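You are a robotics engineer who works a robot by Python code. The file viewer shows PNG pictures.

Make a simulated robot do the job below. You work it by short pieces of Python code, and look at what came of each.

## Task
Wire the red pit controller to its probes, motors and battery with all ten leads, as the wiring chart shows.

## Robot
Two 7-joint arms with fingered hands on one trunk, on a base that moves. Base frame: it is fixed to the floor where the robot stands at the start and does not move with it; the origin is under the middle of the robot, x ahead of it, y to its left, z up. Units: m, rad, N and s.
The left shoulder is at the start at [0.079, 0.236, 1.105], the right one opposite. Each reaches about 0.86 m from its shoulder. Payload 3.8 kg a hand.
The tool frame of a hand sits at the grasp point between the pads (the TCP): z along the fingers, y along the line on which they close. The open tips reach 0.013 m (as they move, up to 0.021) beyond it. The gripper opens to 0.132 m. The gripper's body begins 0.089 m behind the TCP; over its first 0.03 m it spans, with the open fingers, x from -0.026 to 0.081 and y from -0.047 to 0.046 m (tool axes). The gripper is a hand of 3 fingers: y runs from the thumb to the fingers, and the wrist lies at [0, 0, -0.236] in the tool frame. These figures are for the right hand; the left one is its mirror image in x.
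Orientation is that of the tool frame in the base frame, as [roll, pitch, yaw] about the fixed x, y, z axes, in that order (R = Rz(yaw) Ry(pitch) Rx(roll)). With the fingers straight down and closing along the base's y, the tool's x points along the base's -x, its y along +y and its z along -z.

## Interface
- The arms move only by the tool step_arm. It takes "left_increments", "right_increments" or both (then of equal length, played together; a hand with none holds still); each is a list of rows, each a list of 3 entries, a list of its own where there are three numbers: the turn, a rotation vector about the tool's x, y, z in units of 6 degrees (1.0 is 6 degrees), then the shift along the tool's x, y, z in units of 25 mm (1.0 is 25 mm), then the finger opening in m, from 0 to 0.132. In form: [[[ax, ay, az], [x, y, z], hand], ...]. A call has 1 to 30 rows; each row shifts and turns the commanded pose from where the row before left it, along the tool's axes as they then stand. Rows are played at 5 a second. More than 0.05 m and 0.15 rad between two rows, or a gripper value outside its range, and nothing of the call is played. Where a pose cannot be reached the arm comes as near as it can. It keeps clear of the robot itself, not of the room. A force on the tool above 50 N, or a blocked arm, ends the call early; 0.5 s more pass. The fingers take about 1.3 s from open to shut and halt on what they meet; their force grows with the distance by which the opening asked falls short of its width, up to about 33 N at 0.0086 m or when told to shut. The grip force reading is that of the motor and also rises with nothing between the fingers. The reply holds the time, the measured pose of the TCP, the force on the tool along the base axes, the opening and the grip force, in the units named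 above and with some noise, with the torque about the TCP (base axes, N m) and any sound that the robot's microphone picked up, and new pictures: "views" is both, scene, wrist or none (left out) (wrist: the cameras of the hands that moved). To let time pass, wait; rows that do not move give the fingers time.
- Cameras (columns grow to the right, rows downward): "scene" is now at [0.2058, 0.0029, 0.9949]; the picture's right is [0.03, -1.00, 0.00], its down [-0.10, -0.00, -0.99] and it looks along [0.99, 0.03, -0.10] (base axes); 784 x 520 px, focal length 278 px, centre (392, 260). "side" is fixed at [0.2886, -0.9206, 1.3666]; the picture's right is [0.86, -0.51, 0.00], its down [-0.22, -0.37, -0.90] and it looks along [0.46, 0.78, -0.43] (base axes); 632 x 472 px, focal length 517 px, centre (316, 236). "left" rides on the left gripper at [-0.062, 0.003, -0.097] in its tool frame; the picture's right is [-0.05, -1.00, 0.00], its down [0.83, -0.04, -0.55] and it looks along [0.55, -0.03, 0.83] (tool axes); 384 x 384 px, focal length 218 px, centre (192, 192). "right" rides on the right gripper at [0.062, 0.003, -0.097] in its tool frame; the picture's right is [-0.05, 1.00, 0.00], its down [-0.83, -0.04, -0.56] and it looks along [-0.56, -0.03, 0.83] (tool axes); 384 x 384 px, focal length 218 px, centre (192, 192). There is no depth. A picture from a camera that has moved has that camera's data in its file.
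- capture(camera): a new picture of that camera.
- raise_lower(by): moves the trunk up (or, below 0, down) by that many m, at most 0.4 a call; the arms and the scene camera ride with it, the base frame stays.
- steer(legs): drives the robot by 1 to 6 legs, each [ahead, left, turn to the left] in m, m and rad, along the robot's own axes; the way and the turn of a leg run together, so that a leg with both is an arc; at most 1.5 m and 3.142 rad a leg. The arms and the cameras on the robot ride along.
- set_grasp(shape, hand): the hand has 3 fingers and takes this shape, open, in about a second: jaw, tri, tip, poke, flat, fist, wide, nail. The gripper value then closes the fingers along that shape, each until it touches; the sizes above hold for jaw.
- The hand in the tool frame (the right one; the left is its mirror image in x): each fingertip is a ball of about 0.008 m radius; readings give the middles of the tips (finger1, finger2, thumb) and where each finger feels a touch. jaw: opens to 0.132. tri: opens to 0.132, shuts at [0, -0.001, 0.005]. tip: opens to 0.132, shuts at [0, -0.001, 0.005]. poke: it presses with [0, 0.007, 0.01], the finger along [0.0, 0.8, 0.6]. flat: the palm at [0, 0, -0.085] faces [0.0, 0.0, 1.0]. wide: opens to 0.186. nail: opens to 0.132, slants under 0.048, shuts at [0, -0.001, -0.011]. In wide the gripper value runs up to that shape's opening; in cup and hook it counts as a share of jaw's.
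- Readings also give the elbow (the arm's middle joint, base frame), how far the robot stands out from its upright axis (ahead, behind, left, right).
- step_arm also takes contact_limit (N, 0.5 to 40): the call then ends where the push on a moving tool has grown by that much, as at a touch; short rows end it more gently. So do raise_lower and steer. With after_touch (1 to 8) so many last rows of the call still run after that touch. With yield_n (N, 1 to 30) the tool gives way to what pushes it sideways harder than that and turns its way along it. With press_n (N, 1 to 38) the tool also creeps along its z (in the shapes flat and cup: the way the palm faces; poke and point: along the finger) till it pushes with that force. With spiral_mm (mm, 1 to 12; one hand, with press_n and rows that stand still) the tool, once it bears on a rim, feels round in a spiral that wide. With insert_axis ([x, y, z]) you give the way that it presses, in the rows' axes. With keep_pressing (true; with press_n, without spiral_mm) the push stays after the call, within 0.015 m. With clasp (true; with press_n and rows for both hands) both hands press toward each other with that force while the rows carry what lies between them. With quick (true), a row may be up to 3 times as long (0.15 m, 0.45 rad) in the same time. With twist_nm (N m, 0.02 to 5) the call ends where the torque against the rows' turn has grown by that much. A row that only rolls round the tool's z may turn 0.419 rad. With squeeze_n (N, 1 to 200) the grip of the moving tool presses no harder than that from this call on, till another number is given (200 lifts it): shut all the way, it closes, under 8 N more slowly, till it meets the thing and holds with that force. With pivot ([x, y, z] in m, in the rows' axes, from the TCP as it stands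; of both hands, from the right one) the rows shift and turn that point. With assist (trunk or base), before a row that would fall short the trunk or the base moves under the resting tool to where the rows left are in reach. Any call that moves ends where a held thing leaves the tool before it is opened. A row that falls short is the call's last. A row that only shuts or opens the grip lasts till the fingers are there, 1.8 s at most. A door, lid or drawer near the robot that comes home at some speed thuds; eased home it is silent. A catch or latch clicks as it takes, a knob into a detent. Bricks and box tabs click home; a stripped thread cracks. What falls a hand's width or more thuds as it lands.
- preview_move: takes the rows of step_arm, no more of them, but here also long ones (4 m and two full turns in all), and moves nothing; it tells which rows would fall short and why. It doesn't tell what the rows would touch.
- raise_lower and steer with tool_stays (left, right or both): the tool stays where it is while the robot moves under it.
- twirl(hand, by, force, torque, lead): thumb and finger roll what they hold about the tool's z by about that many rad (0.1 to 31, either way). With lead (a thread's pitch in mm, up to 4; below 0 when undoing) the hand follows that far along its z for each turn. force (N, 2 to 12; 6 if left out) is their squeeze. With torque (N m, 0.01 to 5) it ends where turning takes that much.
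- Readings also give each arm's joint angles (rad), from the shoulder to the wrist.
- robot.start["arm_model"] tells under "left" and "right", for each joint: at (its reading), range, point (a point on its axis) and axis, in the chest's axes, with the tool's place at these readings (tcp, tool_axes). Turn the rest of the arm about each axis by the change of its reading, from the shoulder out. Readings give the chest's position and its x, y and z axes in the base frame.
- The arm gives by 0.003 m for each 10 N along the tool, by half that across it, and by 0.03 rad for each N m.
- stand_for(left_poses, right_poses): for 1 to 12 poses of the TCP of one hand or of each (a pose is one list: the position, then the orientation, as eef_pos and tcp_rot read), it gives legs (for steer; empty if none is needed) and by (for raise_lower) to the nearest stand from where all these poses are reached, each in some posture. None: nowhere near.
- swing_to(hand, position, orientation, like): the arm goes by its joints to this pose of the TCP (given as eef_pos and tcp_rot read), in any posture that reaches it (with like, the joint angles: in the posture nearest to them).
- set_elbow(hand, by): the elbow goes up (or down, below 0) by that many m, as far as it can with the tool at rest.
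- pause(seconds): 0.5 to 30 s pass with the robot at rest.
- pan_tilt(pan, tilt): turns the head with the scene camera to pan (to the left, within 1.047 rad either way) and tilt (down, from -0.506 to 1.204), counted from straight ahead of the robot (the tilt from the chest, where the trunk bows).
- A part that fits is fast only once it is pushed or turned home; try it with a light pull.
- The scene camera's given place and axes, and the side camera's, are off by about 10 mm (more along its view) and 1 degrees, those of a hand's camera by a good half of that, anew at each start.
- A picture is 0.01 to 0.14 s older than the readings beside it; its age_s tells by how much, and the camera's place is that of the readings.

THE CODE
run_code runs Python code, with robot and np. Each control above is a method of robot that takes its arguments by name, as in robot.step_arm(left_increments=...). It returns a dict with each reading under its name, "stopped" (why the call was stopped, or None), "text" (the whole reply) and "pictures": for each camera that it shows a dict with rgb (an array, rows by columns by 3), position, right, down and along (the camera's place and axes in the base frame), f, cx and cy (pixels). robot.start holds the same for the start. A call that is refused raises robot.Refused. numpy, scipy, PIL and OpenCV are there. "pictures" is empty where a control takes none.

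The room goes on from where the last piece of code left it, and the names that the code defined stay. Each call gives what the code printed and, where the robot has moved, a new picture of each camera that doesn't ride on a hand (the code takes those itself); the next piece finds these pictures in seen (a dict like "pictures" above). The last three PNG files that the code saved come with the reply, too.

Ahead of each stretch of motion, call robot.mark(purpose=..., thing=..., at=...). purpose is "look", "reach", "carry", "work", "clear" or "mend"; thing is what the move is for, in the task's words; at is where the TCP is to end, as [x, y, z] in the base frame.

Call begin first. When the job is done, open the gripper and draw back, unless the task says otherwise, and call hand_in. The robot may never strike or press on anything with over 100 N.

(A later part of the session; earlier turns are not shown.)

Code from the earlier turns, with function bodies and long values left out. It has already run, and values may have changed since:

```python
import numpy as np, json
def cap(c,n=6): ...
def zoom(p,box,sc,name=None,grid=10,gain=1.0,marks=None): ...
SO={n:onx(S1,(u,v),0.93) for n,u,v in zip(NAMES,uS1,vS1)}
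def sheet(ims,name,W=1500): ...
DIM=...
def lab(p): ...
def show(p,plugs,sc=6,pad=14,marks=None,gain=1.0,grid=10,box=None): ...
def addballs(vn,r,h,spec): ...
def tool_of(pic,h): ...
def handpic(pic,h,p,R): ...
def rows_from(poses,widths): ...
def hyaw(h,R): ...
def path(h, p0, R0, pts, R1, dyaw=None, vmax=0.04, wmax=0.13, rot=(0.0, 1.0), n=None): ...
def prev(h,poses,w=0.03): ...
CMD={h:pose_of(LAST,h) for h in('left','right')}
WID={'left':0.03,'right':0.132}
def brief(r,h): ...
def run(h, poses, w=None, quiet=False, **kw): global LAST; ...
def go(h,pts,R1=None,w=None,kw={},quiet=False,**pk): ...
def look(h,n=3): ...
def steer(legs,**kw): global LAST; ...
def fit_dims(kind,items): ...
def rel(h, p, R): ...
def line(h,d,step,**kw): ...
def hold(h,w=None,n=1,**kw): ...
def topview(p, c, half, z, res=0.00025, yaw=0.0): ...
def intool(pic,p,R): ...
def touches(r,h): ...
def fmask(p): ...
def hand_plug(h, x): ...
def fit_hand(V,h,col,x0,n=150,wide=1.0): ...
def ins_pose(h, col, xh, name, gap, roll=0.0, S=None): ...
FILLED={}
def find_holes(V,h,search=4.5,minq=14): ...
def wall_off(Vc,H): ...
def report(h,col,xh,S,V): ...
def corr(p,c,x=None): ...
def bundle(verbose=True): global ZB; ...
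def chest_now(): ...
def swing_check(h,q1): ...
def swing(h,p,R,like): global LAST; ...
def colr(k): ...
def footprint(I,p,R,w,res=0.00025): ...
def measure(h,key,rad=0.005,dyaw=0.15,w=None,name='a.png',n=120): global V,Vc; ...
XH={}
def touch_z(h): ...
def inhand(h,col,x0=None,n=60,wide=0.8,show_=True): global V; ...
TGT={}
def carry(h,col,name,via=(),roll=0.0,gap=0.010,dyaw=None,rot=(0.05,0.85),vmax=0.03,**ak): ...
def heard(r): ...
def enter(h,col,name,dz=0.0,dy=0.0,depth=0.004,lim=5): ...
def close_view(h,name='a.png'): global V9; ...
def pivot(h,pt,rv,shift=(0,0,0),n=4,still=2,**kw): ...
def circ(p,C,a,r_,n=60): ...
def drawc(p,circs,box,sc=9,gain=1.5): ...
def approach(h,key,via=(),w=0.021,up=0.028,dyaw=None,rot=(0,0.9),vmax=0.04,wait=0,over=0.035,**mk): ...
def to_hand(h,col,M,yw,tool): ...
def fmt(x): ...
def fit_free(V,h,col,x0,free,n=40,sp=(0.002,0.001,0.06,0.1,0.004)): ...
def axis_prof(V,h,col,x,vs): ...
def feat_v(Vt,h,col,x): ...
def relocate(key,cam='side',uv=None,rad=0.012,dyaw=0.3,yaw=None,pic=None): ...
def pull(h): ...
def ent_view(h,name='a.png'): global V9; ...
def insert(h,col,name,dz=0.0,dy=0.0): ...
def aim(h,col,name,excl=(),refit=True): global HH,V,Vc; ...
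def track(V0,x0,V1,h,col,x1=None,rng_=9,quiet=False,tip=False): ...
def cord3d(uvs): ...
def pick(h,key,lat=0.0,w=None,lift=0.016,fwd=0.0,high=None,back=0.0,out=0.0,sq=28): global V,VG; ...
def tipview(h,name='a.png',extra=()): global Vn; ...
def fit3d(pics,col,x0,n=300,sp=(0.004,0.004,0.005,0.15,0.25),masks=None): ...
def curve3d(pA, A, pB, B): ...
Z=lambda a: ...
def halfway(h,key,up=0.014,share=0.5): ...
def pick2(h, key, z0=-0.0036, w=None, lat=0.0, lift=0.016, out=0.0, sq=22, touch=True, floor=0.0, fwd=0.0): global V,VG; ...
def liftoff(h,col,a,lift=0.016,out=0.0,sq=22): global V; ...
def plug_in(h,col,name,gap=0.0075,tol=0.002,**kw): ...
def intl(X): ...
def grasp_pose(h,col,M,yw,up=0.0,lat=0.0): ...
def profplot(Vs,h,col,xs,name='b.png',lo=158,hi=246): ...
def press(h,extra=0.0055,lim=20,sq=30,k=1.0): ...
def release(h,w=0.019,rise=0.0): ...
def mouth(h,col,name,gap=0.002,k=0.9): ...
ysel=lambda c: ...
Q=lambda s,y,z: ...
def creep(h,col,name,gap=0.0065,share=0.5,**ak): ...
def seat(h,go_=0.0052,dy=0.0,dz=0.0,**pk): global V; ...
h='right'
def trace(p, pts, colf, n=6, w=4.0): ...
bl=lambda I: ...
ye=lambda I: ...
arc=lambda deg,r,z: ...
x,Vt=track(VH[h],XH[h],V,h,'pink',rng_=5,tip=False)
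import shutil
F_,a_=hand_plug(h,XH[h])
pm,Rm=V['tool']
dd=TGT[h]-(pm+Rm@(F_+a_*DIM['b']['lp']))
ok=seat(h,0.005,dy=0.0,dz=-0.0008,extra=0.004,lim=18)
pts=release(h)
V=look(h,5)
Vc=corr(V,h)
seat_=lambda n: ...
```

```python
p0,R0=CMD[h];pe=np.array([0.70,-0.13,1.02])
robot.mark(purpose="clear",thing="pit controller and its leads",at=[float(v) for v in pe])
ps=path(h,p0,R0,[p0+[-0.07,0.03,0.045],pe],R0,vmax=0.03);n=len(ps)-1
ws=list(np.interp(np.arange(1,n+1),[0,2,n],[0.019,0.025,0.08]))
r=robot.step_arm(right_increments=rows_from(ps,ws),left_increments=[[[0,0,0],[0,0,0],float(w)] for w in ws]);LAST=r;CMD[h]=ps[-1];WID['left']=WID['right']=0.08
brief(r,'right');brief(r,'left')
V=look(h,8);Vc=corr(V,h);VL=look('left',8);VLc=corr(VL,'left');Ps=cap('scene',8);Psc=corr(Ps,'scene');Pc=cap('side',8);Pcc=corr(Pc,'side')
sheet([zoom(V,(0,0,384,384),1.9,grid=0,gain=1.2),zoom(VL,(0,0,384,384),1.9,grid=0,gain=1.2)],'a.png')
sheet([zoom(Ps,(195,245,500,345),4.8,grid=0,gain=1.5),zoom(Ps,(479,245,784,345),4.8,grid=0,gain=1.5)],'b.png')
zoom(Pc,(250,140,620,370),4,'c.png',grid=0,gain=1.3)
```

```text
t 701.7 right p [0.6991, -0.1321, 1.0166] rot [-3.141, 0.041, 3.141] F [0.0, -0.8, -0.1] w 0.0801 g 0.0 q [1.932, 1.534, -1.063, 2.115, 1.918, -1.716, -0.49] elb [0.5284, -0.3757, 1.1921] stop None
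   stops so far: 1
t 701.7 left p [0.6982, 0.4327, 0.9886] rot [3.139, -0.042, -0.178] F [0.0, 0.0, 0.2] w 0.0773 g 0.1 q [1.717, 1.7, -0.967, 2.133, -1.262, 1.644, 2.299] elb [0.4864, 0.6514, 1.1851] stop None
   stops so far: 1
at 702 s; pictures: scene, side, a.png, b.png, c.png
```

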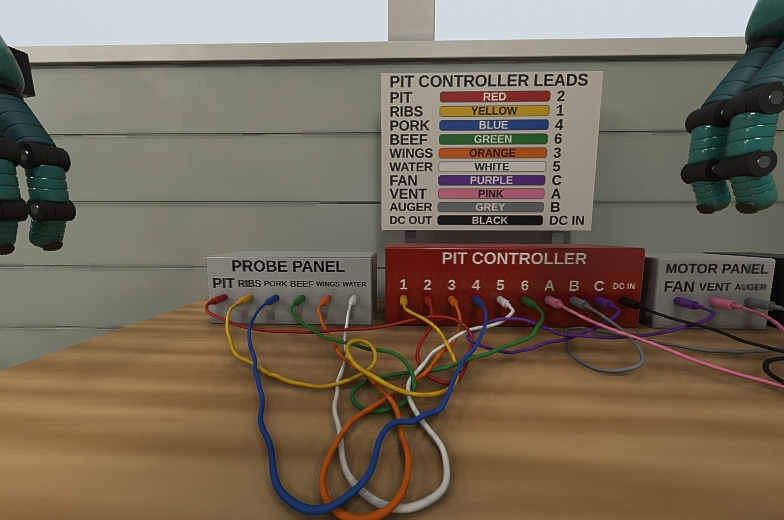

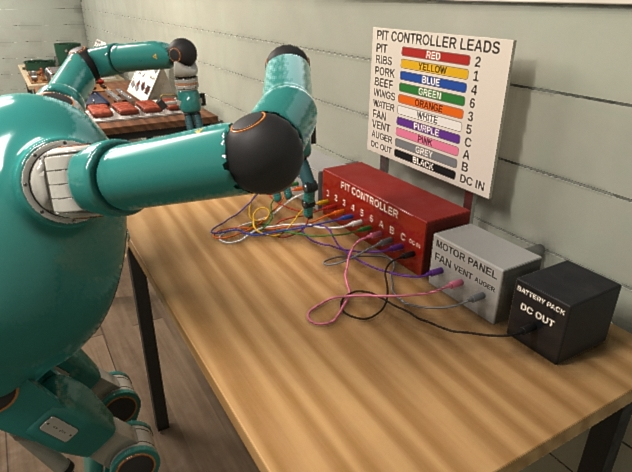

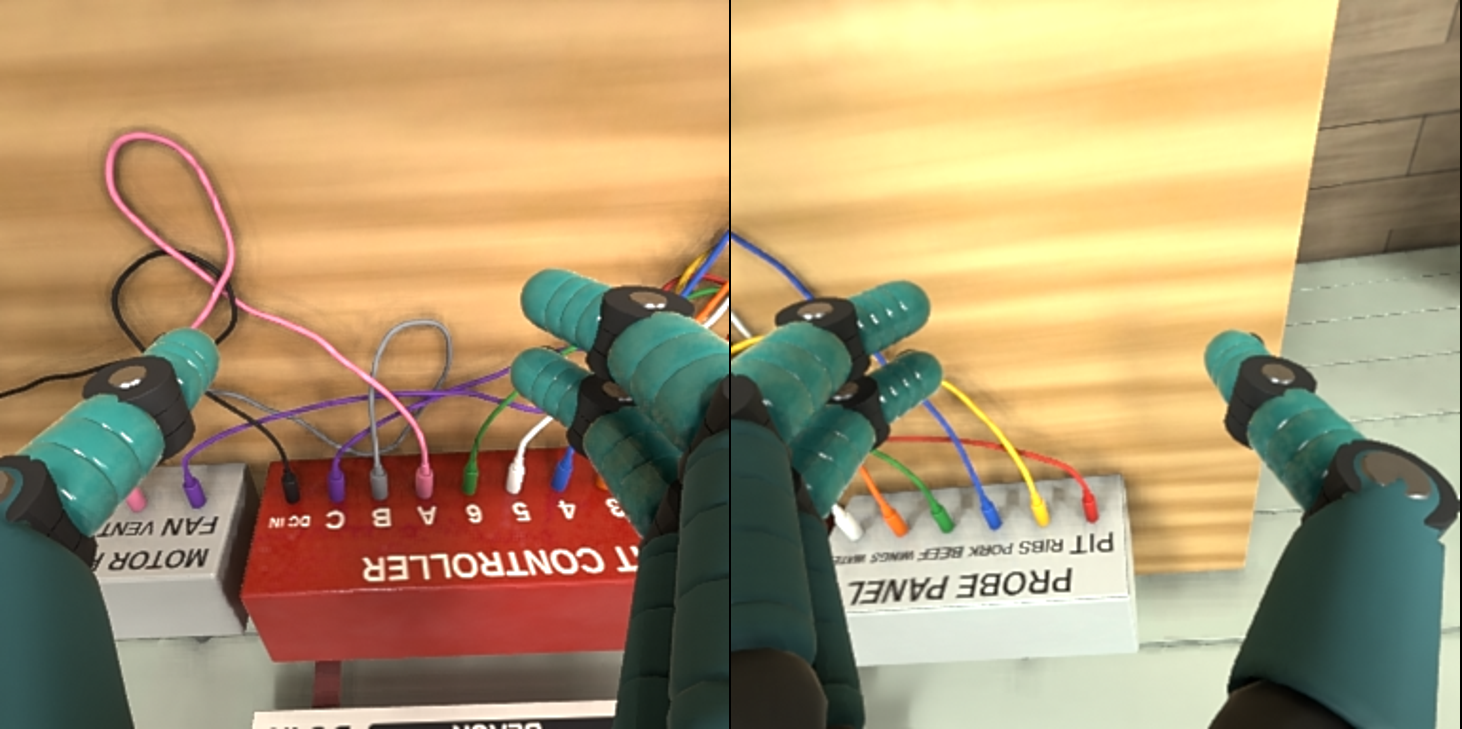

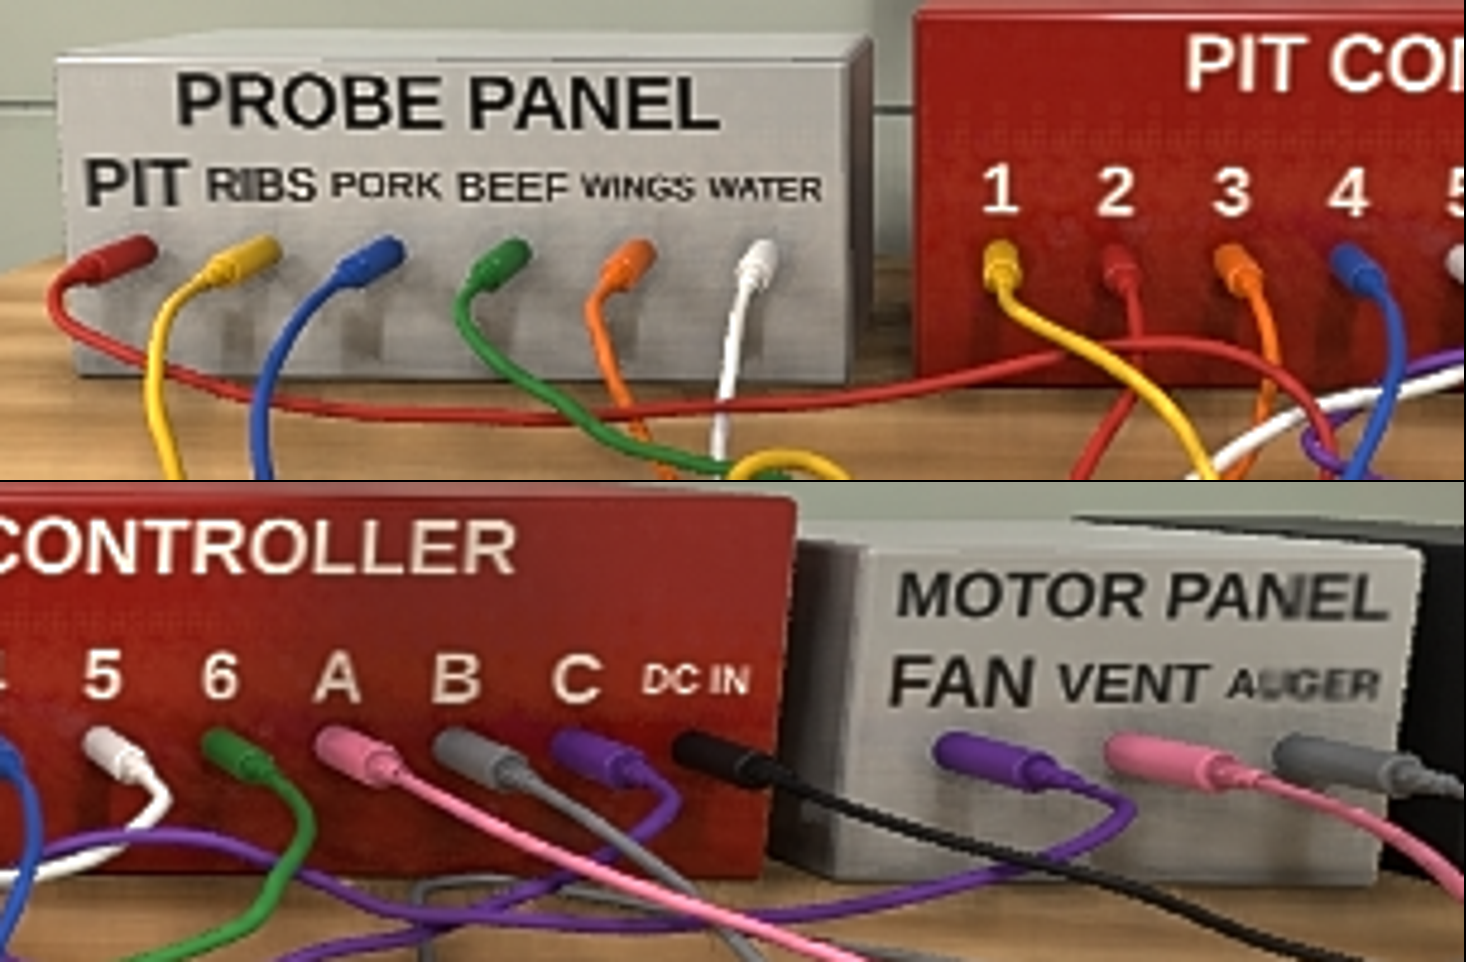

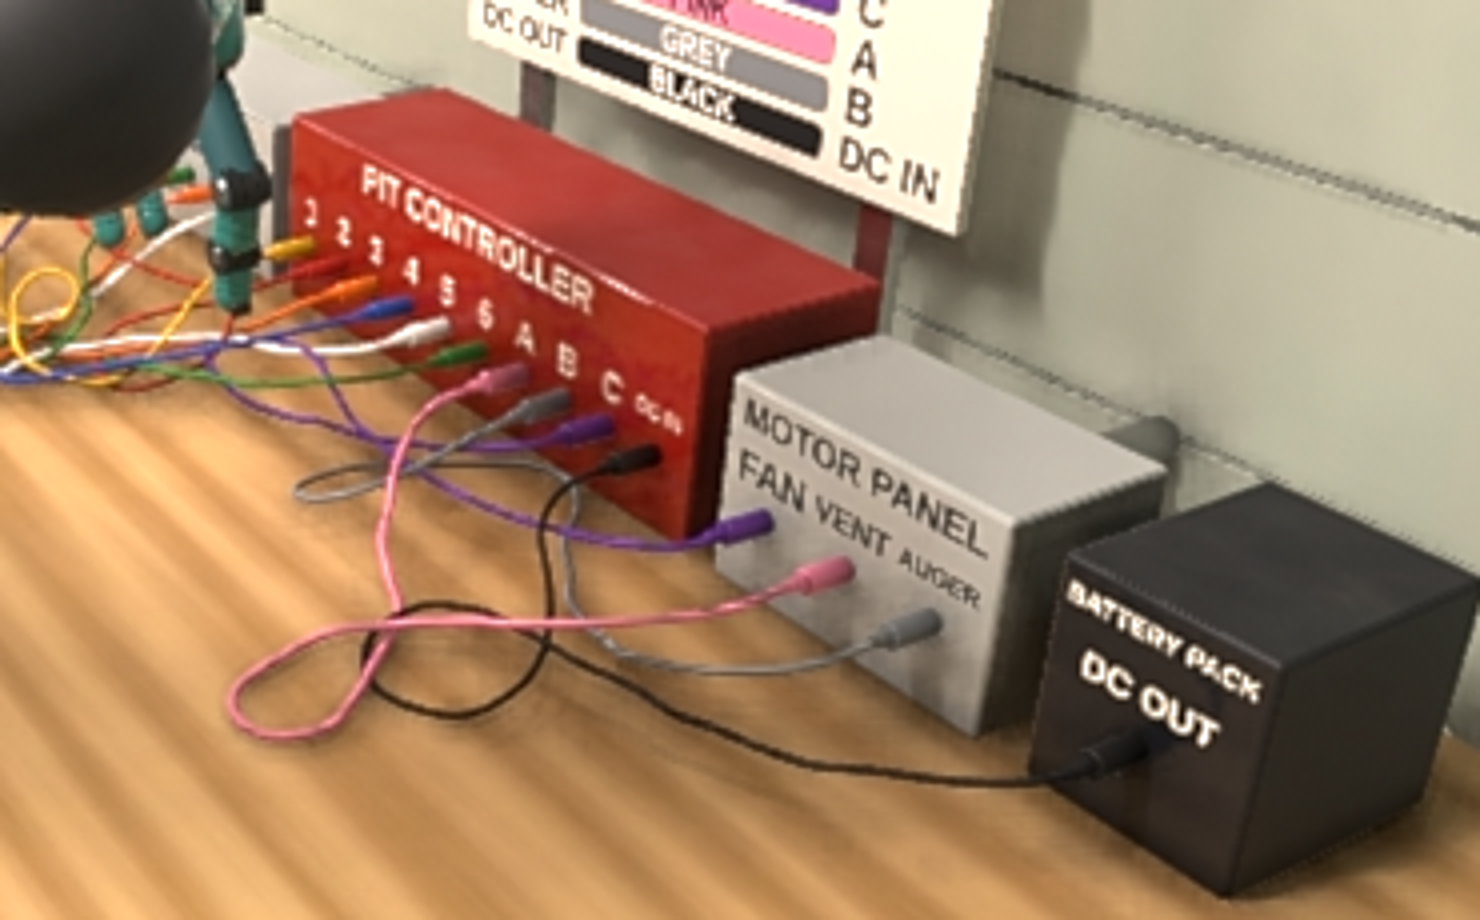

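```python
sheet([show(Vc,[seat_(n) for n in('4','5','6','A','B','C','DCIN','FAN')],-1450,8,gain=1.3,grid=0),
       show(VLc,[seat_(n) for n in('PIT','RIBS','PORK','BEEF','WINGS','WATER')],-1100,8,gain=1.0,grid=0)],'a.png')
sheet([show(Pcc,[seat_(n) for n in('1','2','3','4','5','6','A','B','C','DCIN')],-740,6,gain=1.4,grid=0),show(Pcc,[seat_(n) for n in('FAN','VENT','AUGER','DCOUT')],-740,6,gain=1.8,grid=0)],'b.png')
chart={'red':('PIT','2'),'yellow':('RIBS','1'),'blue':('PORK','4'),'green':('BEEF','6'),'orange':('WINGS','3'),'white':('WATER','5'),'purple':('FAN','C'),'pink':('VENT','A'),'grey':('AUGER','B'),'black':('DCOUT','DCIN')}
print(all(FILLED.get(s)==c for c,ss in chart.items() for s in ss),len(FILLED))
```

```text
True 20
at 702 s; pictures: a.png, b.png
```

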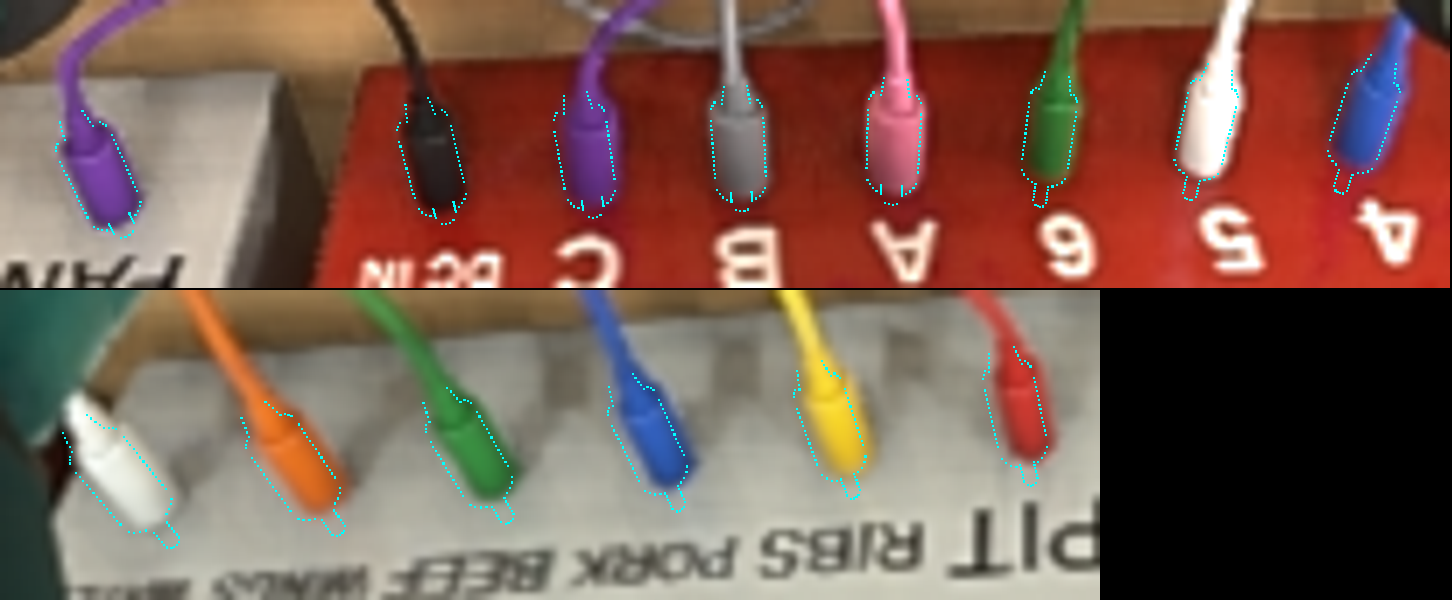

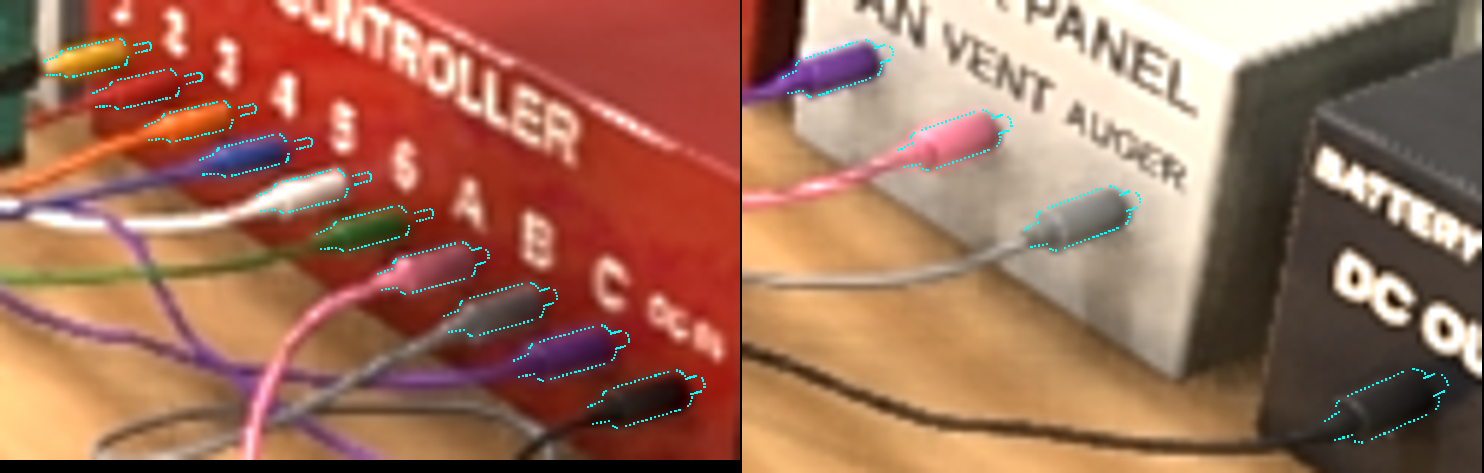

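Request:
hand_in()

```text
Handed in.
```

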